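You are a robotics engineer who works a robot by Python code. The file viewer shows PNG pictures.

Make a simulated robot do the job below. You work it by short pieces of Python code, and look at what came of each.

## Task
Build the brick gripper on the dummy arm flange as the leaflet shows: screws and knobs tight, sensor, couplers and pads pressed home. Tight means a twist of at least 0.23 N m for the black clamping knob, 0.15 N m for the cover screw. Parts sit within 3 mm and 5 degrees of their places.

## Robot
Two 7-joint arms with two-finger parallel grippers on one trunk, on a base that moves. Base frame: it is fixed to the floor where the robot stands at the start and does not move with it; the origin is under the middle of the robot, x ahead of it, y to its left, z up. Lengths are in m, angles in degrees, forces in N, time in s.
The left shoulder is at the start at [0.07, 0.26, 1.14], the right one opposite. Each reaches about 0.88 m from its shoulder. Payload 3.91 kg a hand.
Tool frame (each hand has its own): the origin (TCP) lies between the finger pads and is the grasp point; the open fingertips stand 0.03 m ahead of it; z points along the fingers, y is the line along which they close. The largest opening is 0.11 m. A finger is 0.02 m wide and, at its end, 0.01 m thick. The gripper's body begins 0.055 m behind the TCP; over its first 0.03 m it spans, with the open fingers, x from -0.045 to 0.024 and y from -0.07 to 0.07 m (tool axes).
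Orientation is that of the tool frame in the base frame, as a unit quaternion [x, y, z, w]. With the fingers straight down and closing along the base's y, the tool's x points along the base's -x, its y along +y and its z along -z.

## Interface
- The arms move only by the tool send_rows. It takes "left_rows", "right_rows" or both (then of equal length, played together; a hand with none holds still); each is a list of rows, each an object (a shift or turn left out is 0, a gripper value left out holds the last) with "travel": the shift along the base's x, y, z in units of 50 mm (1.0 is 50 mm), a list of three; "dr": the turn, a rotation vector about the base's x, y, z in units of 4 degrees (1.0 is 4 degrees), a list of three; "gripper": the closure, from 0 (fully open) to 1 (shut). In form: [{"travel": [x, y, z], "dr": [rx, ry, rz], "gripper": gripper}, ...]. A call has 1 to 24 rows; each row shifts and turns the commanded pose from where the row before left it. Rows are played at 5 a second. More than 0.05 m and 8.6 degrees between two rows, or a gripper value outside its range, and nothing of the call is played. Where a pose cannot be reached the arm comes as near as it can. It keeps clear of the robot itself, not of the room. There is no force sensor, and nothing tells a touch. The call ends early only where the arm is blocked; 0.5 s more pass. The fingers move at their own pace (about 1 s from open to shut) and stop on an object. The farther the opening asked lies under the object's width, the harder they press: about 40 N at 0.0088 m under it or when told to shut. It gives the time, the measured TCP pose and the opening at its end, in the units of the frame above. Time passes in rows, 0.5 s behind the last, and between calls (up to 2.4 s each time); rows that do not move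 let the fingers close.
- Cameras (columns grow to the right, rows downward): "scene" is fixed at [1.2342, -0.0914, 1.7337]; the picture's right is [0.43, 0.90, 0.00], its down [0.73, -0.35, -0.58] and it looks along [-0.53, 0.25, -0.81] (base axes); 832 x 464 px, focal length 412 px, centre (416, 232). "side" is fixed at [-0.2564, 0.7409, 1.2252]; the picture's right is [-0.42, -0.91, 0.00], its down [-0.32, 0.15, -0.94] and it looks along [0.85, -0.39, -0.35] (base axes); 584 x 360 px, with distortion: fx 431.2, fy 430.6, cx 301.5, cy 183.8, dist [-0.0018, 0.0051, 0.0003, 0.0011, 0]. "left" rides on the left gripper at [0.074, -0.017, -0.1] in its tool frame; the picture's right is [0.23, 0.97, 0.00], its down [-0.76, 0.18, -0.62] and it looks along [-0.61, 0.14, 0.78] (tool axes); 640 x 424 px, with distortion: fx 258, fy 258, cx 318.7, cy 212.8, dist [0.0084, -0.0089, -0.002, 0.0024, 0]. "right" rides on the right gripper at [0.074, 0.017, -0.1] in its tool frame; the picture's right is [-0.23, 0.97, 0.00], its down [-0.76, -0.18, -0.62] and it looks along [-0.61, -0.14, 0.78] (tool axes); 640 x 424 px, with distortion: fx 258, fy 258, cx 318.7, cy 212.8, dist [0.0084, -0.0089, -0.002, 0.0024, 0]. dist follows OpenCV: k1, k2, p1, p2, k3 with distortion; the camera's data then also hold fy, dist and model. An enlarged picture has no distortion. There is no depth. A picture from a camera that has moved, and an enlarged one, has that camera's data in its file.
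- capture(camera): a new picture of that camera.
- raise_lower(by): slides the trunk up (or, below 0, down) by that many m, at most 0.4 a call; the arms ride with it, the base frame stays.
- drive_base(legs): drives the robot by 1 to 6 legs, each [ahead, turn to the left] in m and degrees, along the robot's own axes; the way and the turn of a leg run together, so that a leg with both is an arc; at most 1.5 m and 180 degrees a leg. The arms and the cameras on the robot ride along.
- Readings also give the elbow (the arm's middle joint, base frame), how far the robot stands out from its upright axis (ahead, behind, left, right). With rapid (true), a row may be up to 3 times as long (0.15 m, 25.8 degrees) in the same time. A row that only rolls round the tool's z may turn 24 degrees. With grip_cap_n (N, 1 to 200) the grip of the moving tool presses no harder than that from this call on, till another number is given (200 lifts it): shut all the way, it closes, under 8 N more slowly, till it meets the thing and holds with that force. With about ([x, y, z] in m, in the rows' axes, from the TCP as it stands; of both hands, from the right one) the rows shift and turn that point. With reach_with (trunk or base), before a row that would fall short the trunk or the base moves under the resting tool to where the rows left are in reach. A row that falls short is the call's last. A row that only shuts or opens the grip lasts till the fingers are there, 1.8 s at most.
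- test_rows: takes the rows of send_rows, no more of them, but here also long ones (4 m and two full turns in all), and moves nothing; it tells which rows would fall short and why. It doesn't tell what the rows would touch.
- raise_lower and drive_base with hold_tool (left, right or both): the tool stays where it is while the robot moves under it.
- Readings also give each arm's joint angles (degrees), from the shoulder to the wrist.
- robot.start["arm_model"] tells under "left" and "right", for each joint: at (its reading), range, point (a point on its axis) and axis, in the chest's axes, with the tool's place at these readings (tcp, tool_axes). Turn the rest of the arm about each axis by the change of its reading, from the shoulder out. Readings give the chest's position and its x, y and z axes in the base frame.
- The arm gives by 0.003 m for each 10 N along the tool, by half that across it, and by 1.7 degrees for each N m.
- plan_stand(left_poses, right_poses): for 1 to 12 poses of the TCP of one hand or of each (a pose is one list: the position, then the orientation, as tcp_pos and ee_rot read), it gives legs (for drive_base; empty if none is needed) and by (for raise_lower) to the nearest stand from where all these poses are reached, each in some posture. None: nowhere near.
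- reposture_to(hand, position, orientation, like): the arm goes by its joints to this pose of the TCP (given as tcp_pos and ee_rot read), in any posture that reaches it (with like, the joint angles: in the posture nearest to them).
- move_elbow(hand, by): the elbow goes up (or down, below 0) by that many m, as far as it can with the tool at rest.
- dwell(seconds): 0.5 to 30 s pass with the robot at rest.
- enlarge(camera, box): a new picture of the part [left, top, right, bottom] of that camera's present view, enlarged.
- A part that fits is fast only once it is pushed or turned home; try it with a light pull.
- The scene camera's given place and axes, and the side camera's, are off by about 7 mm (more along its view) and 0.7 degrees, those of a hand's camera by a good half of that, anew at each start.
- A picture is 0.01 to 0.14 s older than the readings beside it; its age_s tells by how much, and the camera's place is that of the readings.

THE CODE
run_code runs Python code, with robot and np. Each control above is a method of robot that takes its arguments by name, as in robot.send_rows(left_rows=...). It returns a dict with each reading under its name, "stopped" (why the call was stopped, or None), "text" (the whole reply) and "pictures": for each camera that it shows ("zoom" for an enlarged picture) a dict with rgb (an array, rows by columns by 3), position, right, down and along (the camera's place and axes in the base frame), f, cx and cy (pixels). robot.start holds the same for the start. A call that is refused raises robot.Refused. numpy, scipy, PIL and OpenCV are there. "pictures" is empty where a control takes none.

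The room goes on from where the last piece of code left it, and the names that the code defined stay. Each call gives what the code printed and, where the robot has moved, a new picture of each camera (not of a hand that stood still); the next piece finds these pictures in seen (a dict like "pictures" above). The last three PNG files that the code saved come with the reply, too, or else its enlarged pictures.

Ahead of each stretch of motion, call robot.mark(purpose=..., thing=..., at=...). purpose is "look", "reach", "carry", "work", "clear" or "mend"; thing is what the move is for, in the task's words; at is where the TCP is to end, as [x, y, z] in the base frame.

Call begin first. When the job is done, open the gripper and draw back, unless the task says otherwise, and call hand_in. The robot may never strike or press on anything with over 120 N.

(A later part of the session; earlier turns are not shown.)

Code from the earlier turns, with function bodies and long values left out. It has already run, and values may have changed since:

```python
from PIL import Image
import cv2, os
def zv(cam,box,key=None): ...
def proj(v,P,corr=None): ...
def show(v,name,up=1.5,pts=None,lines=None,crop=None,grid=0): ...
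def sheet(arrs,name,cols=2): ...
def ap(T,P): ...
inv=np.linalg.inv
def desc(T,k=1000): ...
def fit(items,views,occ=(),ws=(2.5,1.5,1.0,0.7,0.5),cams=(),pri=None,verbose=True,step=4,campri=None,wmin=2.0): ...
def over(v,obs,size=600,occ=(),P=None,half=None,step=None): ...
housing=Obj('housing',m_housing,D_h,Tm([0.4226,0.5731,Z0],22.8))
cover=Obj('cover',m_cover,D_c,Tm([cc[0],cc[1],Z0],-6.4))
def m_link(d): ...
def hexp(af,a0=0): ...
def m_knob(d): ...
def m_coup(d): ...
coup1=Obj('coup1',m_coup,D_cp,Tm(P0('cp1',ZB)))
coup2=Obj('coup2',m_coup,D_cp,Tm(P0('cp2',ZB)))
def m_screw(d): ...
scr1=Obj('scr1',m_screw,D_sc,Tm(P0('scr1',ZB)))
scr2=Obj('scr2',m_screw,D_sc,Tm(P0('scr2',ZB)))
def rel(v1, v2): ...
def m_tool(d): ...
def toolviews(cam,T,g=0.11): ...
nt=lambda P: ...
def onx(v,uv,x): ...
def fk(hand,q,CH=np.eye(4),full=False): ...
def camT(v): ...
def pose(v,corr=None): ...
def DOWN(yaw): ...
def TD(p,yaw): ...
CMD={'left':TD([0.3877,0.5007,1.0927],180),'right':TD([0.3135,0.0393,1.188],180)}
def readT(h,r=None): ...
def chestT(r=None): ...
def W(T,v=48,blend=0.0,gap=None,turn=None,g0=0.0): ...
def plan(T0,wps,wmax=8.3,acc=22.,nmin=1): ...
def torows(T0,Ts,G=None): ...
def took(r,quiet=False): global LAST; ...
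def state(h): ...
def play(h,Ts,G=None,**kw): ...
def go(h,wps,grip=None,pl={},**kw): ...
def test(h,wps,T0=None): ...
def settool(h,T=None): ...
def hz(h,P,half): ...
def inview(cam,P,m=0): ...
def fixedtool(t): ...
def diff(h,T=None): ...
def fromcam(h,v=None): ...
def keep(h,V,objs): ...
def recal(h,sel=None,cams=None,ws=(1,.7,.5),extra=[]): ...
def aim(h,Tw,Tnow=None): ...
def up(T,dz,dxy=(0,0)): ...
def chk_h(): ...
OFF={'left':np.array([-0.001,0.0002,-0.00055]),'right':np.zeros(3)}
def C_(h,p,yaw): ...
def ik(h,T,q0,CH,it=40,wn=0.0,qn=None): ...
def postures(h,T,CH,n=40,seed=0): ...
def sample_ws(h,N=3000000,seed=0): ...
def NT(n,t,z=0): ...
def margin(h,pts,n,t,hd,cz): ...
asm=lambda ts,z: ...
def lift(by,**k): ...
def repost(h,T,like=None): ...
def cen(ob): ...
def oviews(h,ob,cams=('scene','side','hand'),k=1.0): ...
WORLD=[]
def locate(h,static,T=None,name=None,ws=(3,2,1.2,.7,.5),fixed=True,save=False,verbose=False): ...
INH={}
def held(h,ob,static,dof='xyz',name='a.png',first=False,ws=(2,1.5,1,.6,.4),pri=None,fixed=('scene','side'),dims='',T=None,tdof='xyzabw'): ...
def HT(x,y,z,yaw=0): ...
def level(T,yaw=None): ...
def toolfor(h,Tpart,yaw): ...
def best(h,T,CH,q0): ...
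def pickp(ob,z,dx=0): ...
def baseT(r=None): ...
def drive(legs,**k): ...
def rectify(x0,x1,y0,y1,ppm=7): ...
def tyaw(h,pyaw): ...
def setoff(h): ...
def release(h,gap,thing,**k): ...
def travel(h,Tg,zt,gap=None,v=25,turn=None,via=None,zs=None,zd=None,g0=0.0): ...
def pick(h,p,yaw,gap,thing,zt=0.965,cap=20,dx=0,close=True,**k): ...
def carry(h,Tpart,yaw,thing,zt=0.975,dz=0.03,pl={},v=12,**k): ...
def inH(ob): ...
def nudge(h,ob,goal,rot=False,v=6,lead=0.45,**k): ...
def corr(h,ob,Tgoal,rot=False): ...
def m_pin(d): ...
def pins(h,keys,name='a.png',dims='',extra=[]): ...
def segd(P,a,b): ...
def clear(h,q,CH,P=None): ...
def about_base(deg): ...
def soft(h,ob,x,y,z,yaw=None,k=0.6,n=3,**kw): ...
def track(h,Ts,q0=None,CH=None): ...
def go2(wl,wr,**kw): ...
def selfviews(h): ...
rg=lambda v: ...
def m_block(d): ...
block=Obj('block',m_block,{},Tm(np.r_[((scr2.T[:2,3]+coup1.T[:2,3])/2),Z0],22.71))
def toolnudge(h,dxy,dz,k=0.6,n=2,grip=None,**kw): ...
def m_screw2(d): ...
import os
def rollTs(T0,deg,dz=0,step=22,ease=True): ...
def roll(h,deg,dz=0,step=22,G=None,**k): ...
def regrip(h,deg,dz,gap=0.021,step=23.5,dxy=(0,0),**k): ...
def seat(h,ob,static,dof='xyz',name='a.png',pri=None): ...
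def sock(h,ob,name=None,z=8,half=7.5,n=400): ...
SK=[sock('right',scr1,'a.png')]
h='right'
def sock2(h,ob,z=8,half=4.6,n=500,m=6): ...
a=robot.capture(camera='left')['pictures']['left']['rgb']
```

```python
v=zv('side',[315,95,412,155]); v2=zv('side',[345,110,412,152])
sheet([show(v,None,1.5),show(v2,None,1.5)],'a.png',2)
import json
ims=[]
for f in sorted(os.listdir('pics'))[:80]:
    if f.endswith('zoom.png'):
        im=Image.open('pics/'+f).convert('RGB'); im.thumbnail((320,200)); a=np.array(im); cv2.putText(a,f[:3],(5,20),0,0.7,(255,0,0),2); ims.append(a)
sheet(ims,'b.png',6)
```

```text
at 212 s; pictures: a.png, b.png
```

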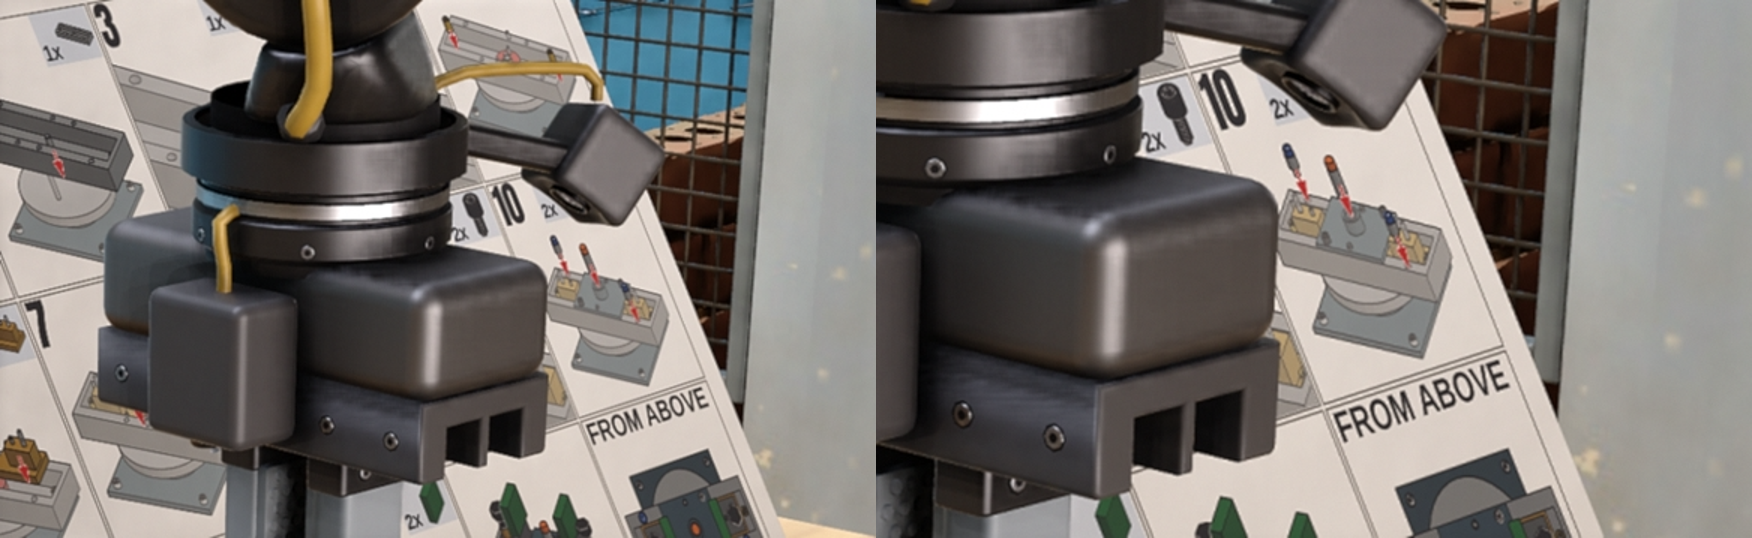

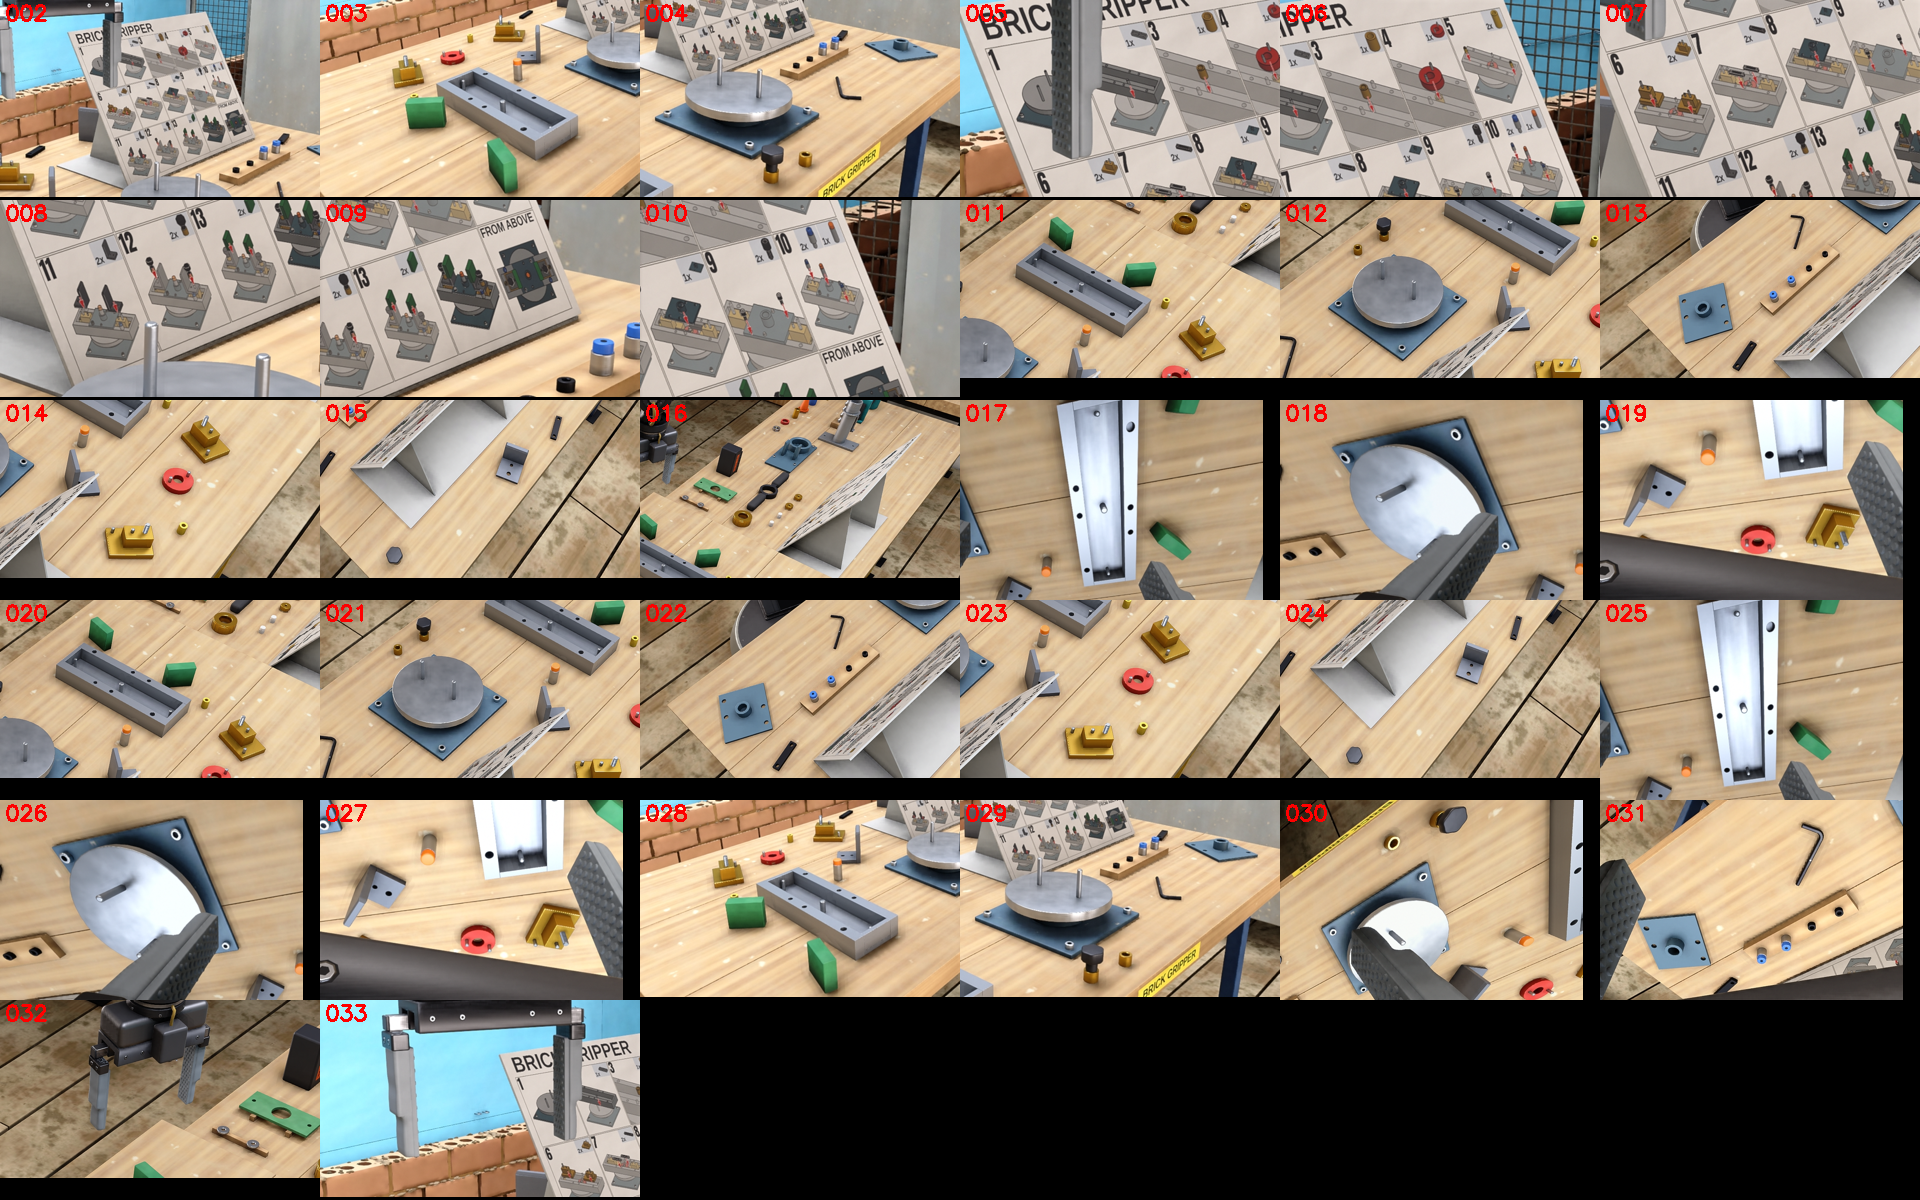

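```python
S0=sock2('right',scr1)
roll(h,-18,0,step=6)
t,V=locate(h,[housing,cover]); S1=sock2('right',scr1)
sheet([S0,S1],'a.png',2)
```

```text
right t=212.7 read-cmd mm [ 0.2 -0.1 -0.2] deg [-0.16  0.33  0.22] gap 11.6 q [69.6, 7.9, -110.5, 99.1, -69.8, -23.3, 142.2] elbow [0.7471, 0.1369, 1.2702] chest z 1.41
tool p=[553.98 251.6  922.44] yaw=-91.70 tilt(zx,zy)=(-0.29,0.02) vis-cmd [-1.78 -0.36 -0.75] [0.02 0.29 0.3 ]
at 213 s; pictures: scene, right, side, a.png
```

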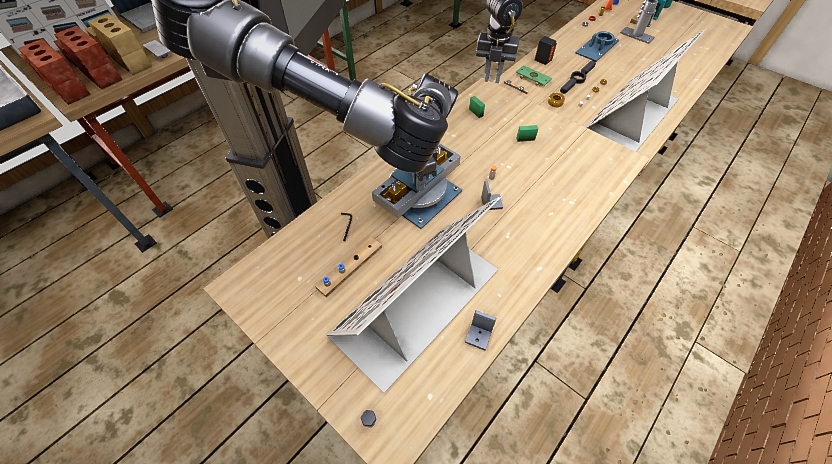

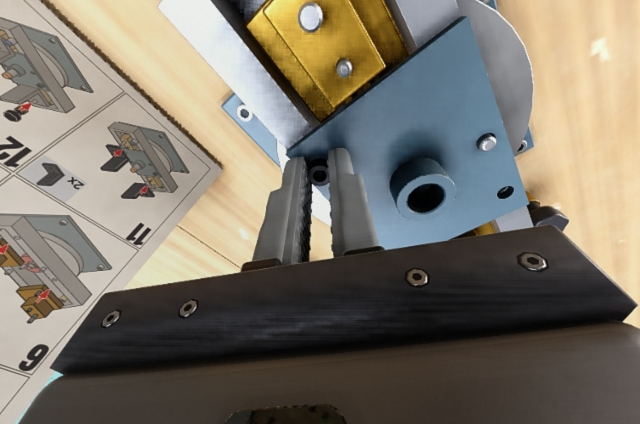

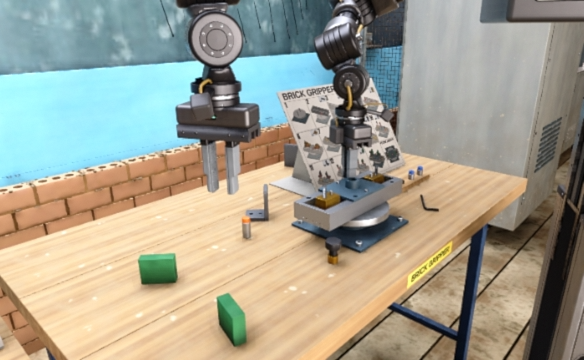

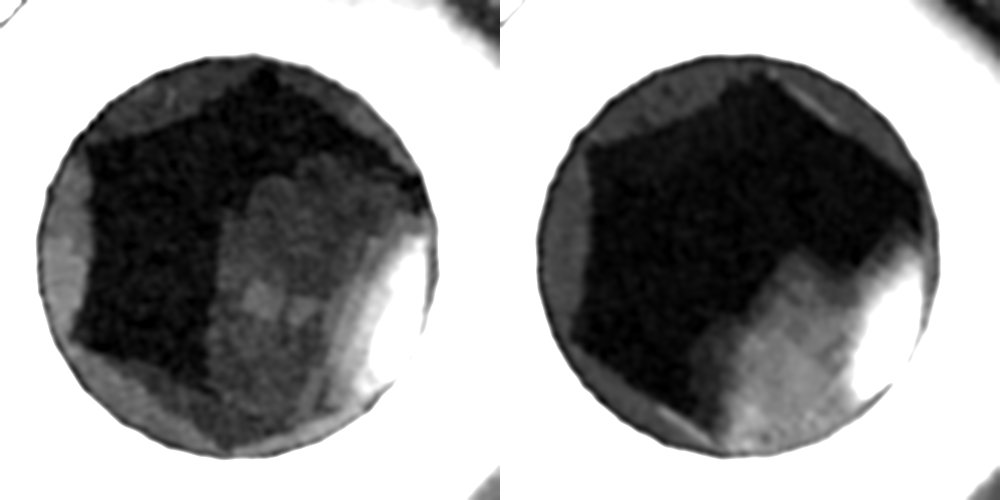

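```python
release('right',0.024,'cover screw')
scr1.T=HT(40.1,38.7,42.0)
V=seat('right',scr1,[housing,cover])
```

```text
right t=213.2 read-cmd mm [ 0.3  0.  -0.4] deg [0.24 0.08 0.06] gap 23.6 q [69.5, 8.0, -110.6, 99.4, -69.7, -23.9, 142.5] elbow [0.7471, 0.1369, 1.2702] chest z 1.41
tool p=[554.12 251.6  922.37] yaw=-91.92 tilt(zx,zy)=(-0.04,0.43) vis-cmd [-1.64 -0.35 -0.81] [0.43 0.04 0.08]
gr p=[554.13 251.59 922.37] yaw=-91.92 tilt(zx,zy)=(-0.02,0.49) sd xyzabw [0.07 0.06 0.11 0.09 0.08 0.03] | scene:45/60 0.20mm side:72/73 0.12mm
scr1 p=[553.79 251.65 892.33] yaw=-67.20 tilt(zx,zy)=(0.07,0.05) sd xyz [0.09 0.22 0.37] | scene:12/12 0.24mm side:7/9 0.58mm right:159/175 0.05mm
housing p=[502.7  273.64 849.75] yaw=-67.20 tilt(zx,zy)=(0.07,0.05) sd  [] | right:53/53 0.03mm right:82/84 0.07mm right:121/121 0.27mm
cover p=[502.74 274.03 885.96] yaw=-67.18 tilt(zx,zy)=(0.13,-0.09) sd  [] | right:390/404 0.12mm
 vis-cmd [-1.63 -0.36 -0.81] [0.49 0.02 0.08]
 rel tool p=[ 0.2   0.32 30.04] yaw=-24.72 tilt(zx,zy)=(-0.53,-0.03)
 in housing p=[40.08 38.51 42.62] yaw=-0.00 tilt(zx,zy)=(0.00,0.00)
at 213 s; pictures: scene, right, side, a.png
```

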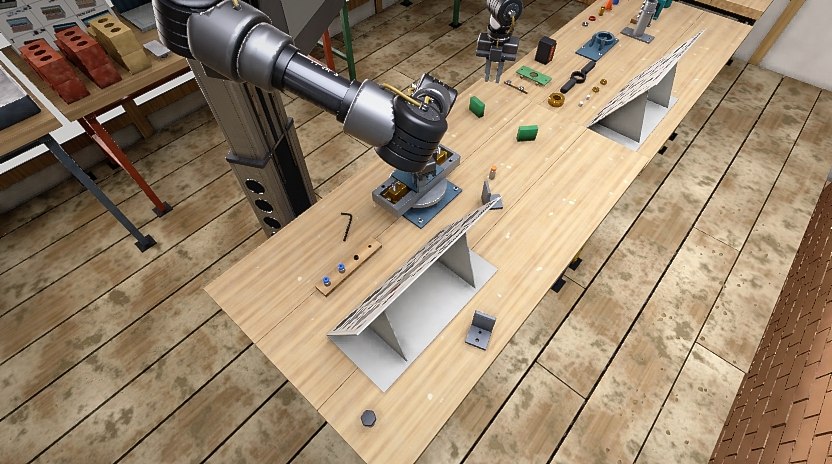

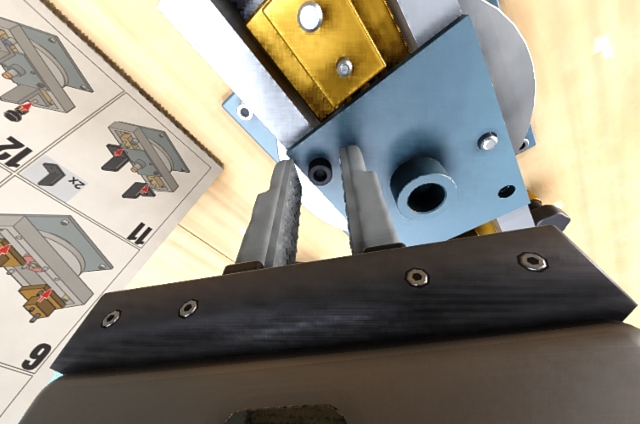

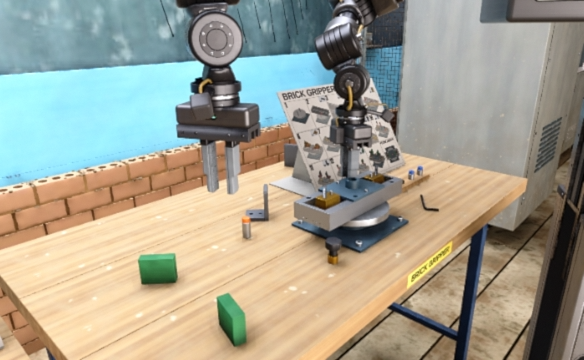

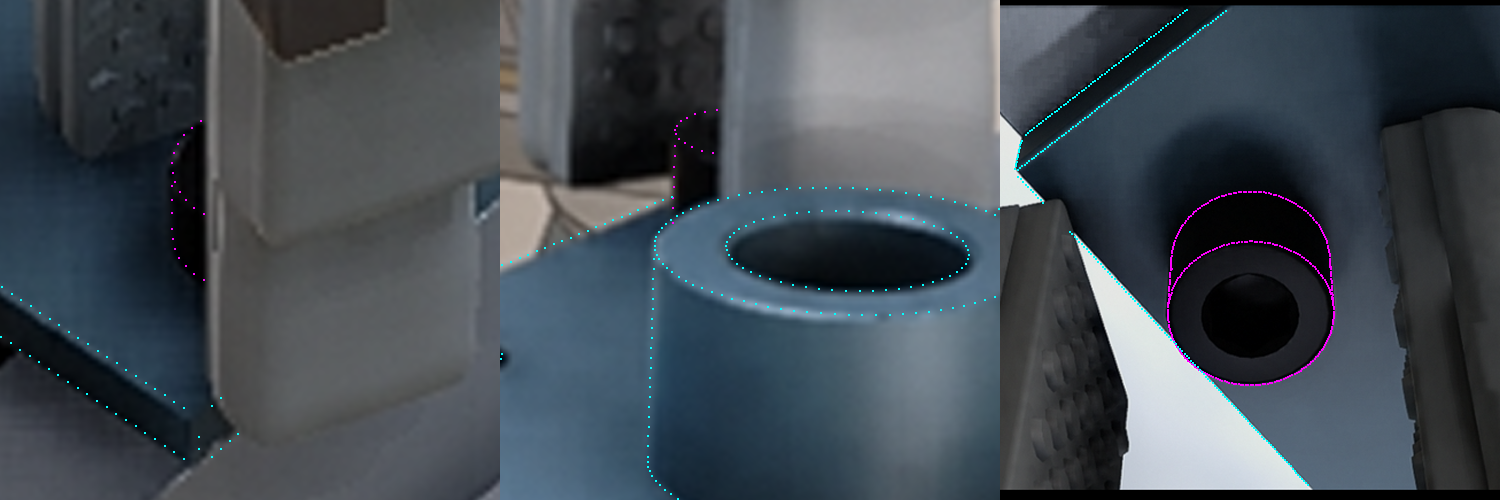

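```python
h='right'; setoff(h); print(OFF[h]); OFF[h]=np.array([-0.0016,-0.0002,-0.0007])
if scr1 not in WORLD: WORLD.append(scr1)
scr1.T=HT(40.1,38.7,42.0)
Tg=C_(h,pickp(scr2,0.8138+0.031+0.012),50); wp=travel(h,Tg,0.965,0.024,turn=142,zd=0.93)
Ts,G=plan(CMD[h],wp); print(len(Ts)); print(np.round(track(h,Ts)[::3]))
test(h,wp)
```

```text
[-0.0016 -0.0004 -0.0008]
23
[[  71.    8. -110.  101.  -71.  -23.  145.    0.   88.]
 [  74.   11. -111.  110.  -73.  -23.  133.    0.   86.]
 [  75.   16. -115.  116.  -70.  -26.  110.    0.   77.]
 [  74.   21. -118.  121.  -68.  -30.   84.    0.   78.]
 [  74.   26. -122.  125.  -65.  -34.   57.    0.   92.]
 [  73.   33. -124.  128.  -62.  -38.   28.    0.  103.]
 [  70.   39. -126.  129.  -58.  -41.   -4.    0.   98.]
 [  62.   41. -126.  119.  -47.  -42.  -23.    0.   68.]]
23 rows
every row is in reach
at 213 s; pictures: scene, side
```

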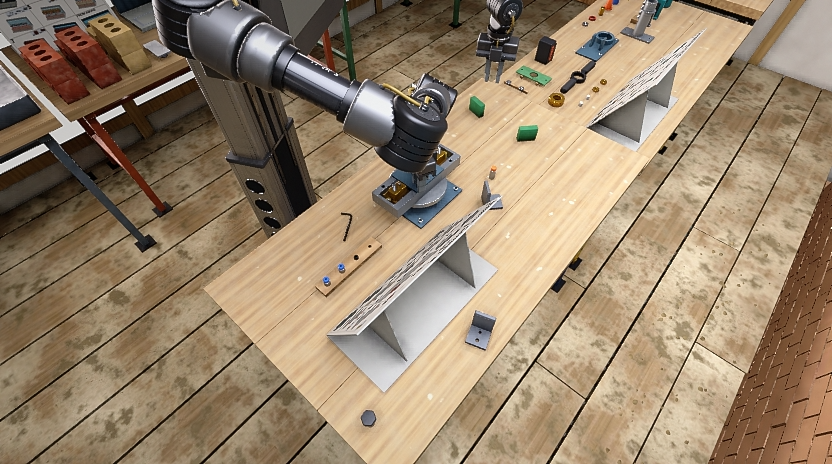

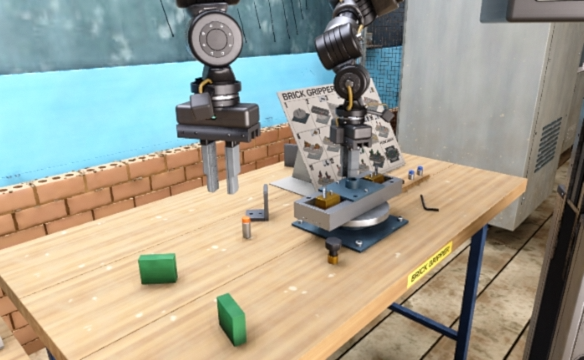

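```python
pick(h,pickp(scr2,0.8138+0.031+0.010),50,0.024,'cover screw',zt=0.968,cap=25,close=False,turn=142,zd=0.95)
t,V=locate(h,[block,scr2,coup1,coup2],name='a.png')
print(desc(inv(t.T)@scr2.T))
scr1.pri=[1,1,2,1,1,1]; V={scr1.name:oviews(h,scr1,('scene','side'),1.15)}; fit([(scr1,'xyz','')],V,WORLD,ws=(1.5,1,.6,.4)); print(inH(scr1))
sheet([over(v,[scr1,cover],500,occ=WORLD,P=cen(scr1)[0],half=cen(scr1)[1]*1.5) for v in V[scr1.name]],'b.png',3)
```

```text
24 rows
right t=218.4 read-cmd mm [ 1.  -2.2 -0.9] deg [ 0.   0.  -0.1] gap 23.6 q [59.0, 41.8, -123.2, 115.8, -45.9, -42.4, -26.5] elbow [0.8402, -0.0735, 1.2443] chest z 1.4117
tool p=[646.15  22.95 854.07] yaw=49.99 tilt(zx,zy)=(0.05,-0.12) vis-cmd [-1.07 -1.43 -1.43] [-0.12 -0.05 -0.01]
p=[ 0.65 -1.28 40.22] yaw=49.99 tilt(zx,zy)=(-0.06,0.12)
scr1 p=[553.84 251.65 891.49] yaw=-67.20 tilt(zx,zy)=(0.07,0.05) sd xyz [0.24 0.19 0.17] | scene:23/23 0.08mm side:21/21 0.11mm
[40.1037 38.5551 41.786 ]
at 218 s; pictures: scene, right, side, a.png, b.png
```

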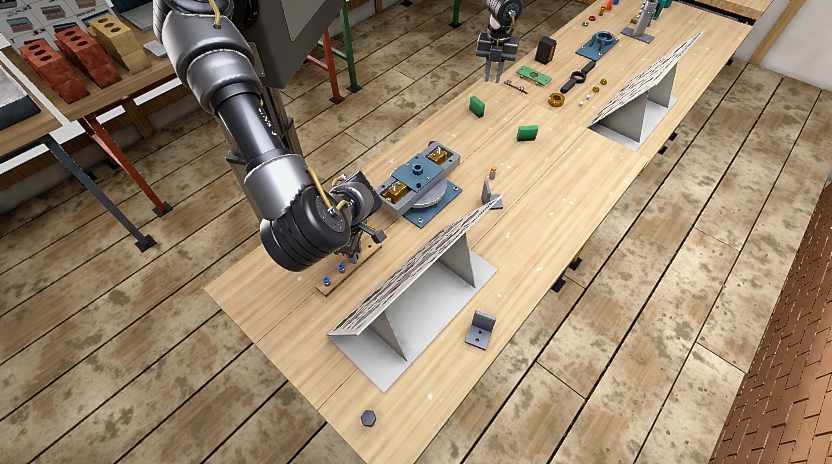

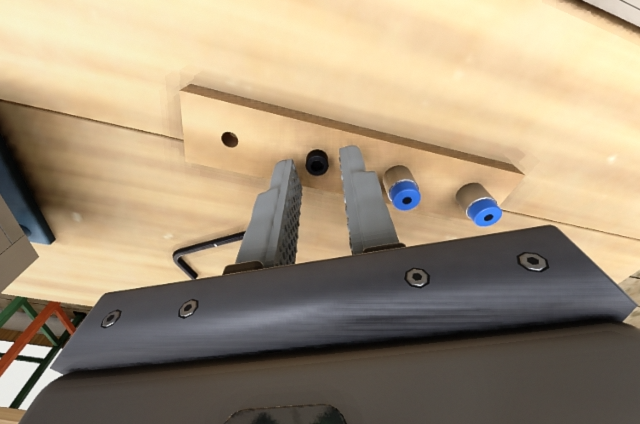

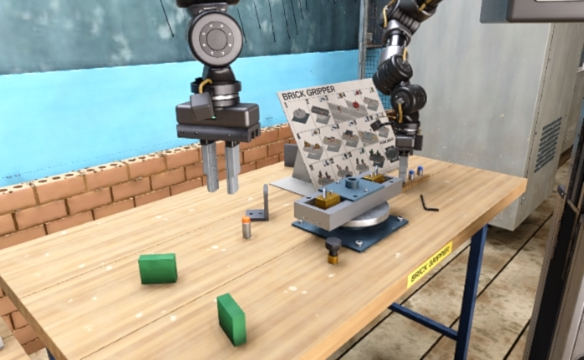

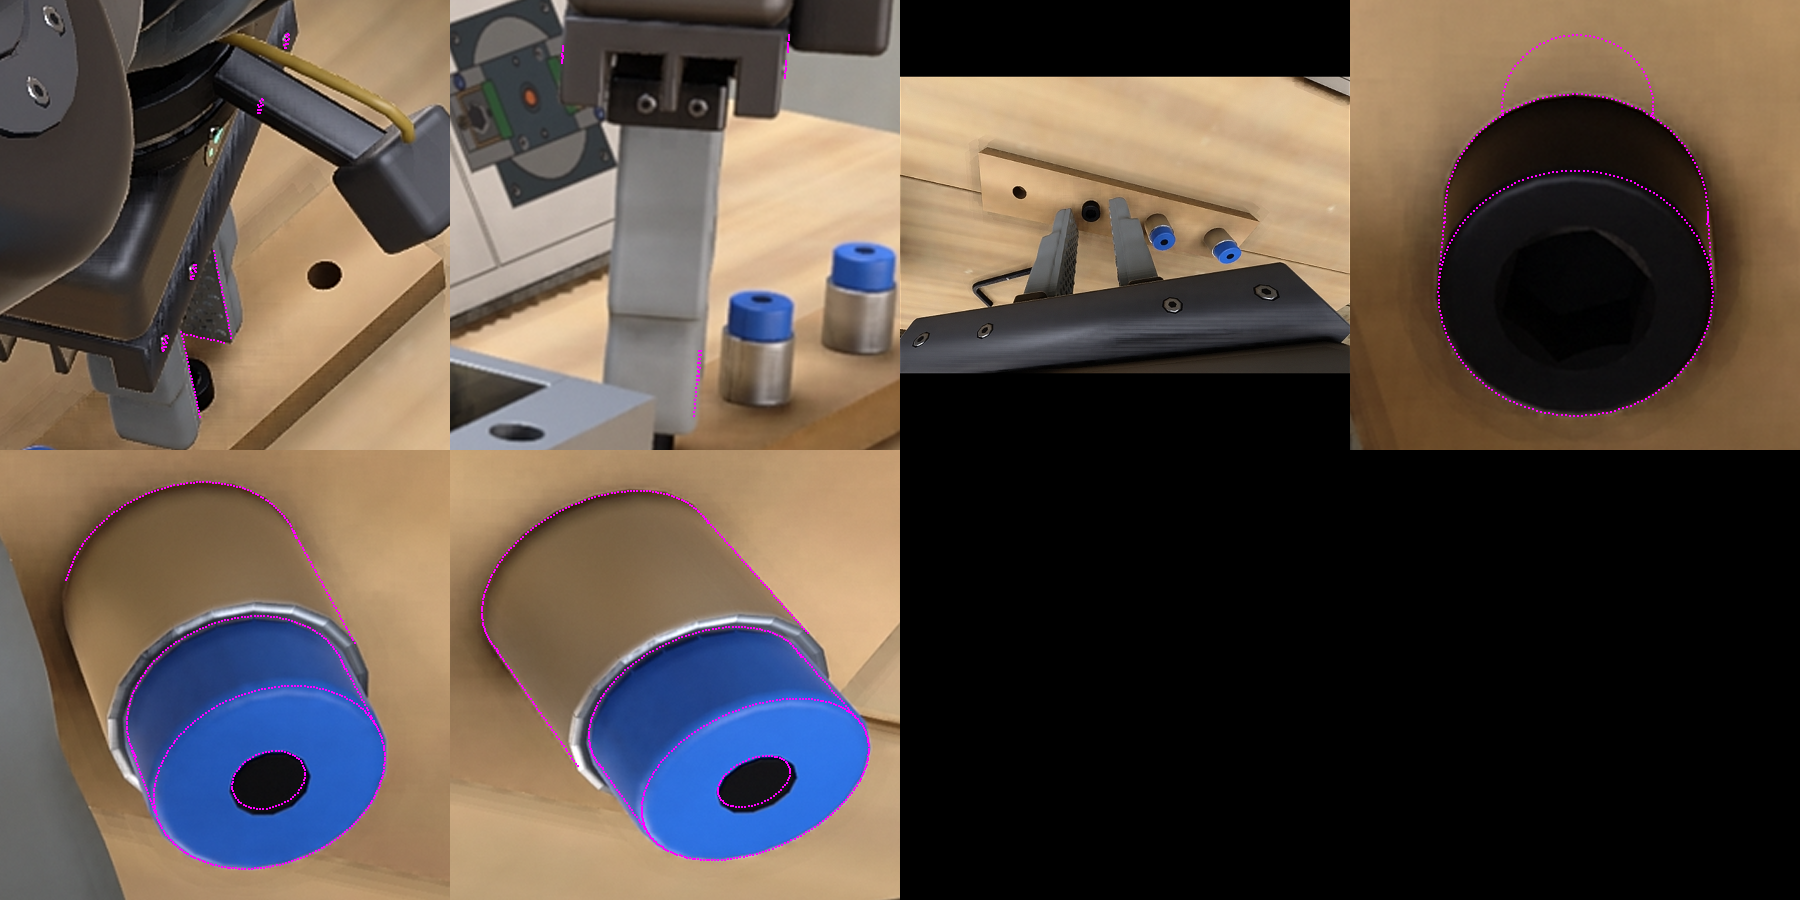

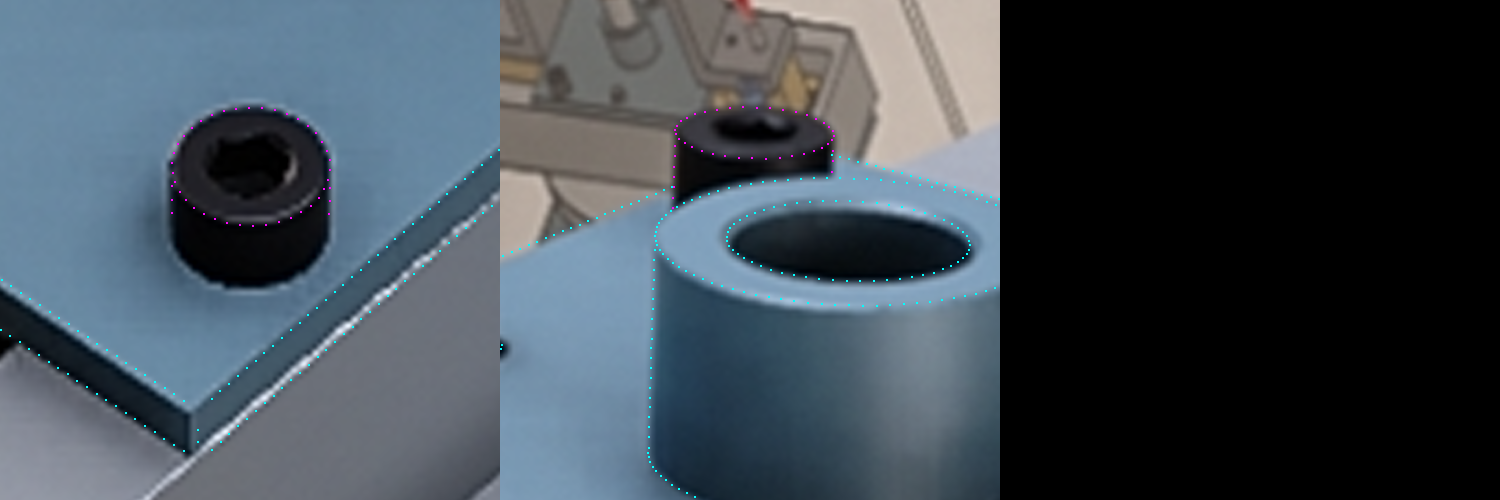

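```python
toolnudge(h,(0.00065,-0.00128),-0.0090,k=0.7,n=2,grip=0.0,grip_cap_n=25)
t,V=locate(h,[block,coup1,coup2])
scr2.pri=[1,1,0.2,1,1,1]; V[scr2.name]=oviews(h,scr2,('hand',),1.15); fit([(scr2,'xyz','')],V,[t],ws=(1.5,1,.6,.4))
INH[h]=inv(t.T)@scr2.T; print(desc(INH[h]))
OFF[h]=np.array([-0.0016,-0.0002,-0.0007])
Tt=toolfor(h,HT(-40,-38.5,42.2+13+5),214); wp=travel(h,Tt,0.985,v=12,turn=164)
Ts,G=plan(CMD[h],wp); print(len(Ts)); print(np.round(track(h,Ts)[::3])); print(np.round(track(h,Ts)[-1]))
```

```text
right t=220.3 read-cmd mm [ 0.1 -2.9  0.3] deg [ 0.   0.  -0.1] gap 12.2 q [58.0, 41.4, -123.1, 114.2, -44.6, -42.3, -27.9] elbow [0.8377, -0.076, 1.237] chest z 1.4117
tool p=[645.28  23.78 845.59] yaw=49.93 tilt(zx,zy)=(0.09,-0.09) vis-cmd [-1.54 -1.53 -0.91] [-0.09 -0.09 -0.07]
scr2 p=[645.73  24.22 813.8 ] yaw=0.00 tilt(zx,zy)=(0.00,0.00) sd xyz [0.11 0.08 0.19] | right:142/176 0.10mm
p=[ 0.63 -0.01 31.79] yaw=49.93 tilt(zx,zy)=(-0.01,0.13)
29
[[  59.   42. -123.  116.  -46.  -42.  -26.    0.   63.]
 [  73.   41. -123.  136.  -65.  -39.   -1.    0.  118.]
 [  77.   32. -122.  138.  -70.  -36.   -9.    0.  132.]
 [  77.   23. -120.  134.  -72.  -33.  -26.    0.  120.]
 [  78.   15. -118.  129.  -73.  -29.  -47.    0.  112.]
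 [  78.    8. -116.  123.  -73.  -25.  -70.    0.  140.]
 [  79.    1. -115.  116.  -72.  -21.  -95.    0.  176.]
 [  80.   -5. -115.  108.  -70.  -16. -120.    0.  191.]
 [  81.  -11. -116.  100.  -67.  -13. -143.    0.  207.]
 [  78.  -12. -119.   95.  -65.  -14. -148.    0.  196.]]
[  77.  -12. -120.   93.  -64.  -14. -149.    0.  192.]
at 220 s; pictures: scene, right, side, 1024_zoom.png, 1025_zoom.png, 1026_zoom.png
```

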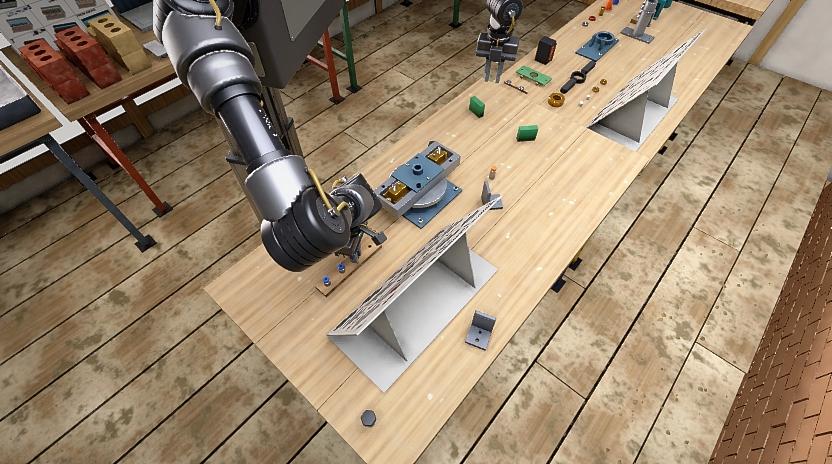

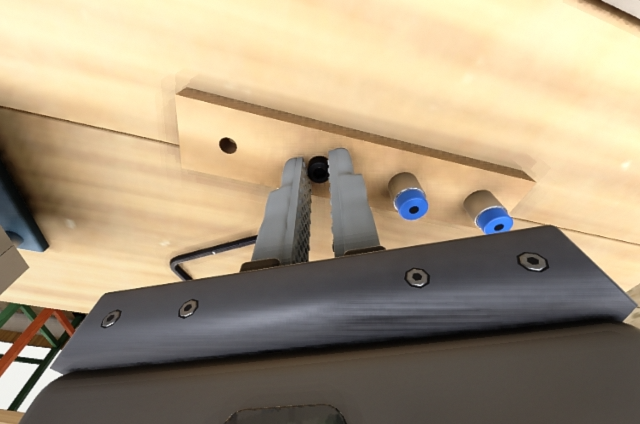

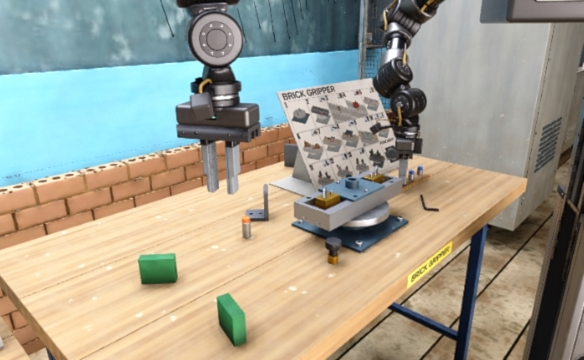

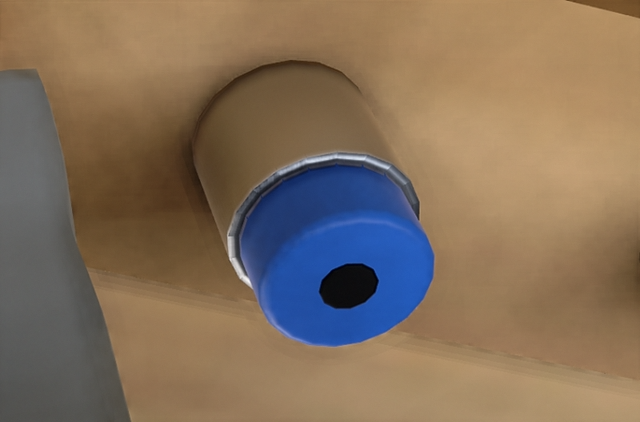

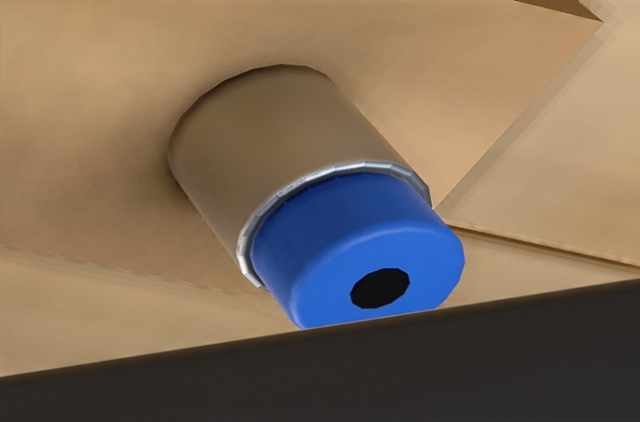

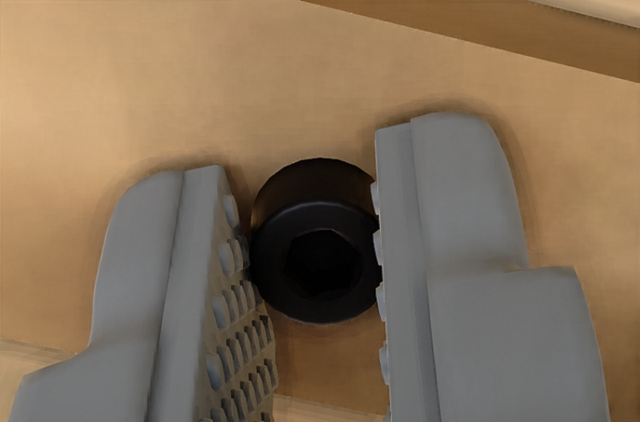

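```python
carry(h,HT(-40,-38.5,42.2+13+5),222,'cover screw',zt=0.985,dz=0.011,turn=172)
V=held(h,scr2,[housing,cover],dof='xyz',name='a.png',pri=[1,1,0.5,1,1,1])
```

```text
30 rows
right t=227.3 read-cmd mm [-0.2 -0.9 -1.1] deg [0.   0.   0.09] gap 12.2 q [77.7, -12.3, -120.4, 93.9, -63.1, -13.8, -156.0] elbow [0.6461, 0.2254, 1.3137] chest z 1.4101
tool p=[452.08 296.58 941.96] yaw=-137.97 tilt(zx,zy)=(-0.16,-0.19) vis-cmd [-1.76  0.31 -0.53] [-0.19  0.16  0.03]
gr p=[452.04 296.6  942.01] yaw=-137.97 tilt(zx,zy)=(-0.16,-0.18) sd xyzabw [0.04 0.07 0.06 0.03 0.03 0.01] | scene:46/47 0.11mm side:71/71 0.15mm
scr2 p=[451.72 296.19 909.85] yaw=172.10 tilt(zx,zy)=(0.08,0.29) sd xyz [0.14 0.09 0.26] | scene:3/3 0.44mm side:16/16 0.26mm right:167/177 0.06mm
housing p=[502.7  273.64 849.75] yaw=-67.20 tilt(zx,zy)=(0.07,0.05) sd  [] | right:425/430 0.11mm right:331/334 0.09mm right:584/589 0.10mm
cover p=[502.74 274.03 885.96] yaw=-67.18 tilt(zx,zy)=(0.13,-0.09) sd  [] | right:348/360 0.22mm
 vis-cmd [-1.8   0.33 -0.48] [-0.18  0.16  0.03]
 in hand p=[ 0.38 -0.07 32.16] yaw=49.93 tilt(zx,zy)=(-0.01,0.14)
 in housing p=[-40.53 -38.35  60.06] yaw=-120.70 tilt(zx,zy)=(-0.22,0.10)
at 227 s; pictures: scene, right, side, a.png
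```

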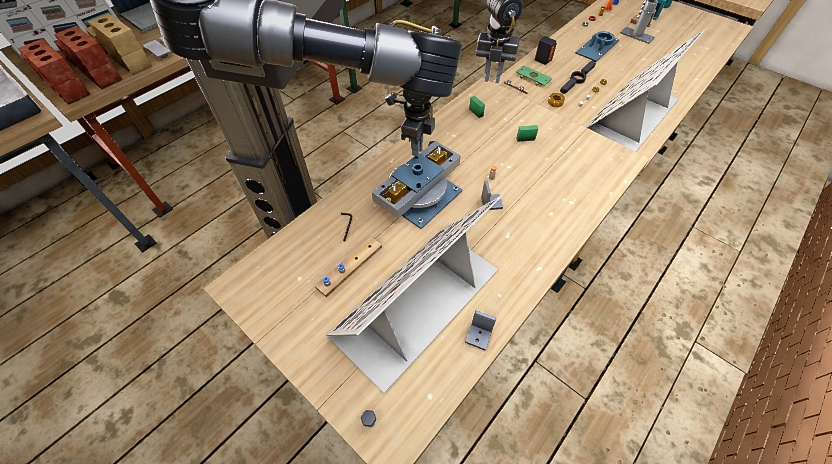

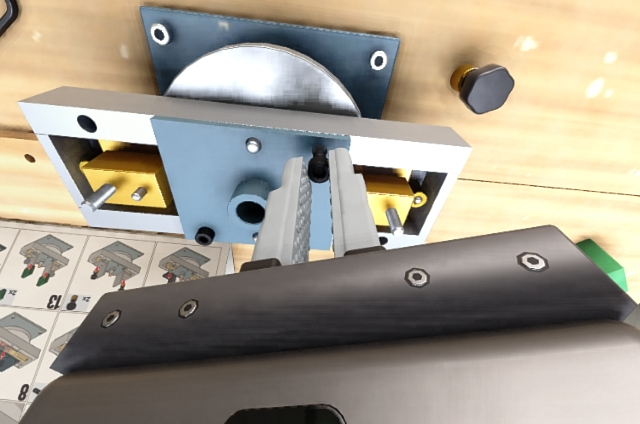

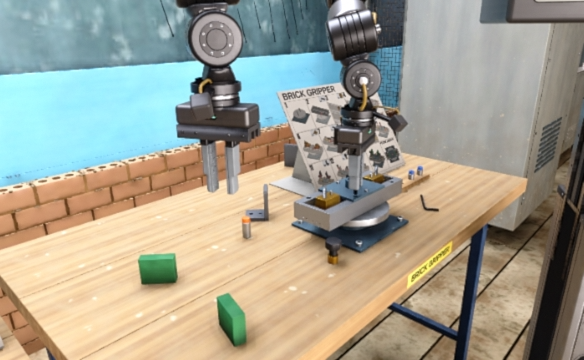

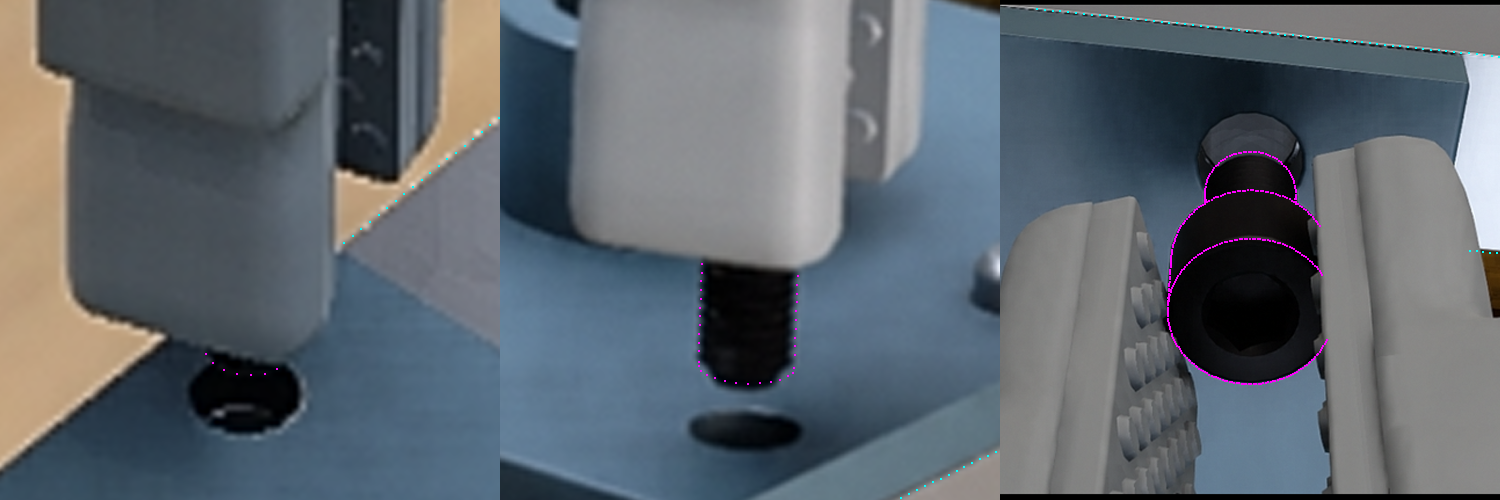

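```python
soft(h,scr2,-40,-38.5,47.3,k=0.6,n=4)
V=held(h,scr2,[housing,cover],dof='xyz',name='b.png',pri=[1,1,0.5,1,1,1])
e=inH(scr2); assert e[2]<50.5 and abs(e[0]+40)<1 and abs(e[1]+38.5)<1, e
robot.mark(purpose='work',thing='cover screw',at=[float(x) for x in CMD[h][:3,3]])
roll(h,-326,-0.0013,step=23.5)
V=held(h,scr2,[housing,cover],dof='xyz',name='a.png',pri=[1,1,0.5,1,1,1])
```

```text
right t=228.3 read-cmd mm [-0.6  0.1  0.7] deg [-0.04  0.11  0.09] gap 12.2 q [76.4, -12.4, -121.4, 92.4, -62.0, -14.4, -157.4] elbow [0.6443, 0.2181, 1.3097] chest z 1.4094
tool p=[451.88 296.17 930.47] yaw=-137.96 tilt(zx,zy)=(-0.19,-0.16) vis-cmd [-1.99  0.24  0.73] [-0.16  0.19  0.04]
gr p=[451.85 296.18 930.54] yaw=-137.96 tilt(zx,zy)=(-0.21,-0.15) sd xyzabw [0.04 0.07 0.06 0.03 0.03 0.02] | scene:47/47 0.10mm side:71/71 0.15mm
scr2 p=[451.42 295.74 898.22] yaw=172.11 tilt(zx,zy)=(0.11,0.27) sd xyz [0.2  0.12 0.37] | side:3/3 0.14mm right:120/141 0.05mm
housing p=[502.7  273.64 849.75] yaw=-67.20 tilt(zx,zy)=(0.07,0.05) sd  [] | right:387/390 0.12mm right:326/326 0.10mm right:597/602 0.10mm
cover p=[502.74 274.03 885.96] yaw=-67.18 tilt(zx,zy)=(0.13,-0.09) sd  [] | right:328/337 0.21mm
 vis-cmd [-2.01  0.25  0.81] [-0.15  0.21  0.04]
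 in hand p=[ 0.47 -0.06 32.33] yaw=49.93 tilt(zx,zy)=(0.00,0.15)
 in housing p=[-40.23 -38.78  48.42] yaw=-120.69 tilt(zx,zy)=(-0.19,0.12)
right t=231.7 read-cmd mm [-1.2 -0.1  1.1] deg [ 0.16 -0.02 -0.22] gap 12.2 q [68.3, -8.5, -109.9, 90.0, -73.4, -21.6, 163.2] elbow [0.6562, 0.1999, 1.2664] chest z 1.4099
tool p=[451.62 296.22 929.46] yaw=-104.20 tilt(zx,zy)=(-0.07,-0.04) vis-cmd [-2.24  0.29  1.03] [-0.04  0.07 -0.2 ]
gr p=[451.62 296.23 929.44] yaw=-104.20 tilt(zx,zy)=(-0.06,-0.05) sd xyzabw [0.06 0.07 0.08 0.05 0.04 0.03] | scene:27/39 0.21mm side:71/72 0.10mm
scr2 p=[451.45 295.69 897.3 ] yaw=-154.12 tilt(zx,zy)=(-0.08,0.08) sd xyz [0.14 0.23 0.42] | right:113/138 0.03mm
housing p=[502.7  273.64 849.75] yaw=-67.20 tilt(zx,zy)=(0.07,0.05) sd  [] | right:285/287 0.04mm right:250/253 0.05mm right:346/347 0.08mm
cover p=[502.74 274.03 885.96] yaw=-67.18 tilt(zx,zy)=(0.13,-0.09) sd  [] | right:392/401 0.29mm
 vis-cmd [-2.25  0.3   1.01] [-0.05  0.06 -0.2 ]
 in hand p=[ 0.53  0.01 32.14] yaw=49.92 tilt(zx,zy)=(0.01,0.14)
 in housing p=[-40.18 -38.78  47.51] yaw=-86.93 tilt(zx,zy)=(-0.09,-0.13)
at 232 s; pictures: scene, right, side, b.png, a.png
```

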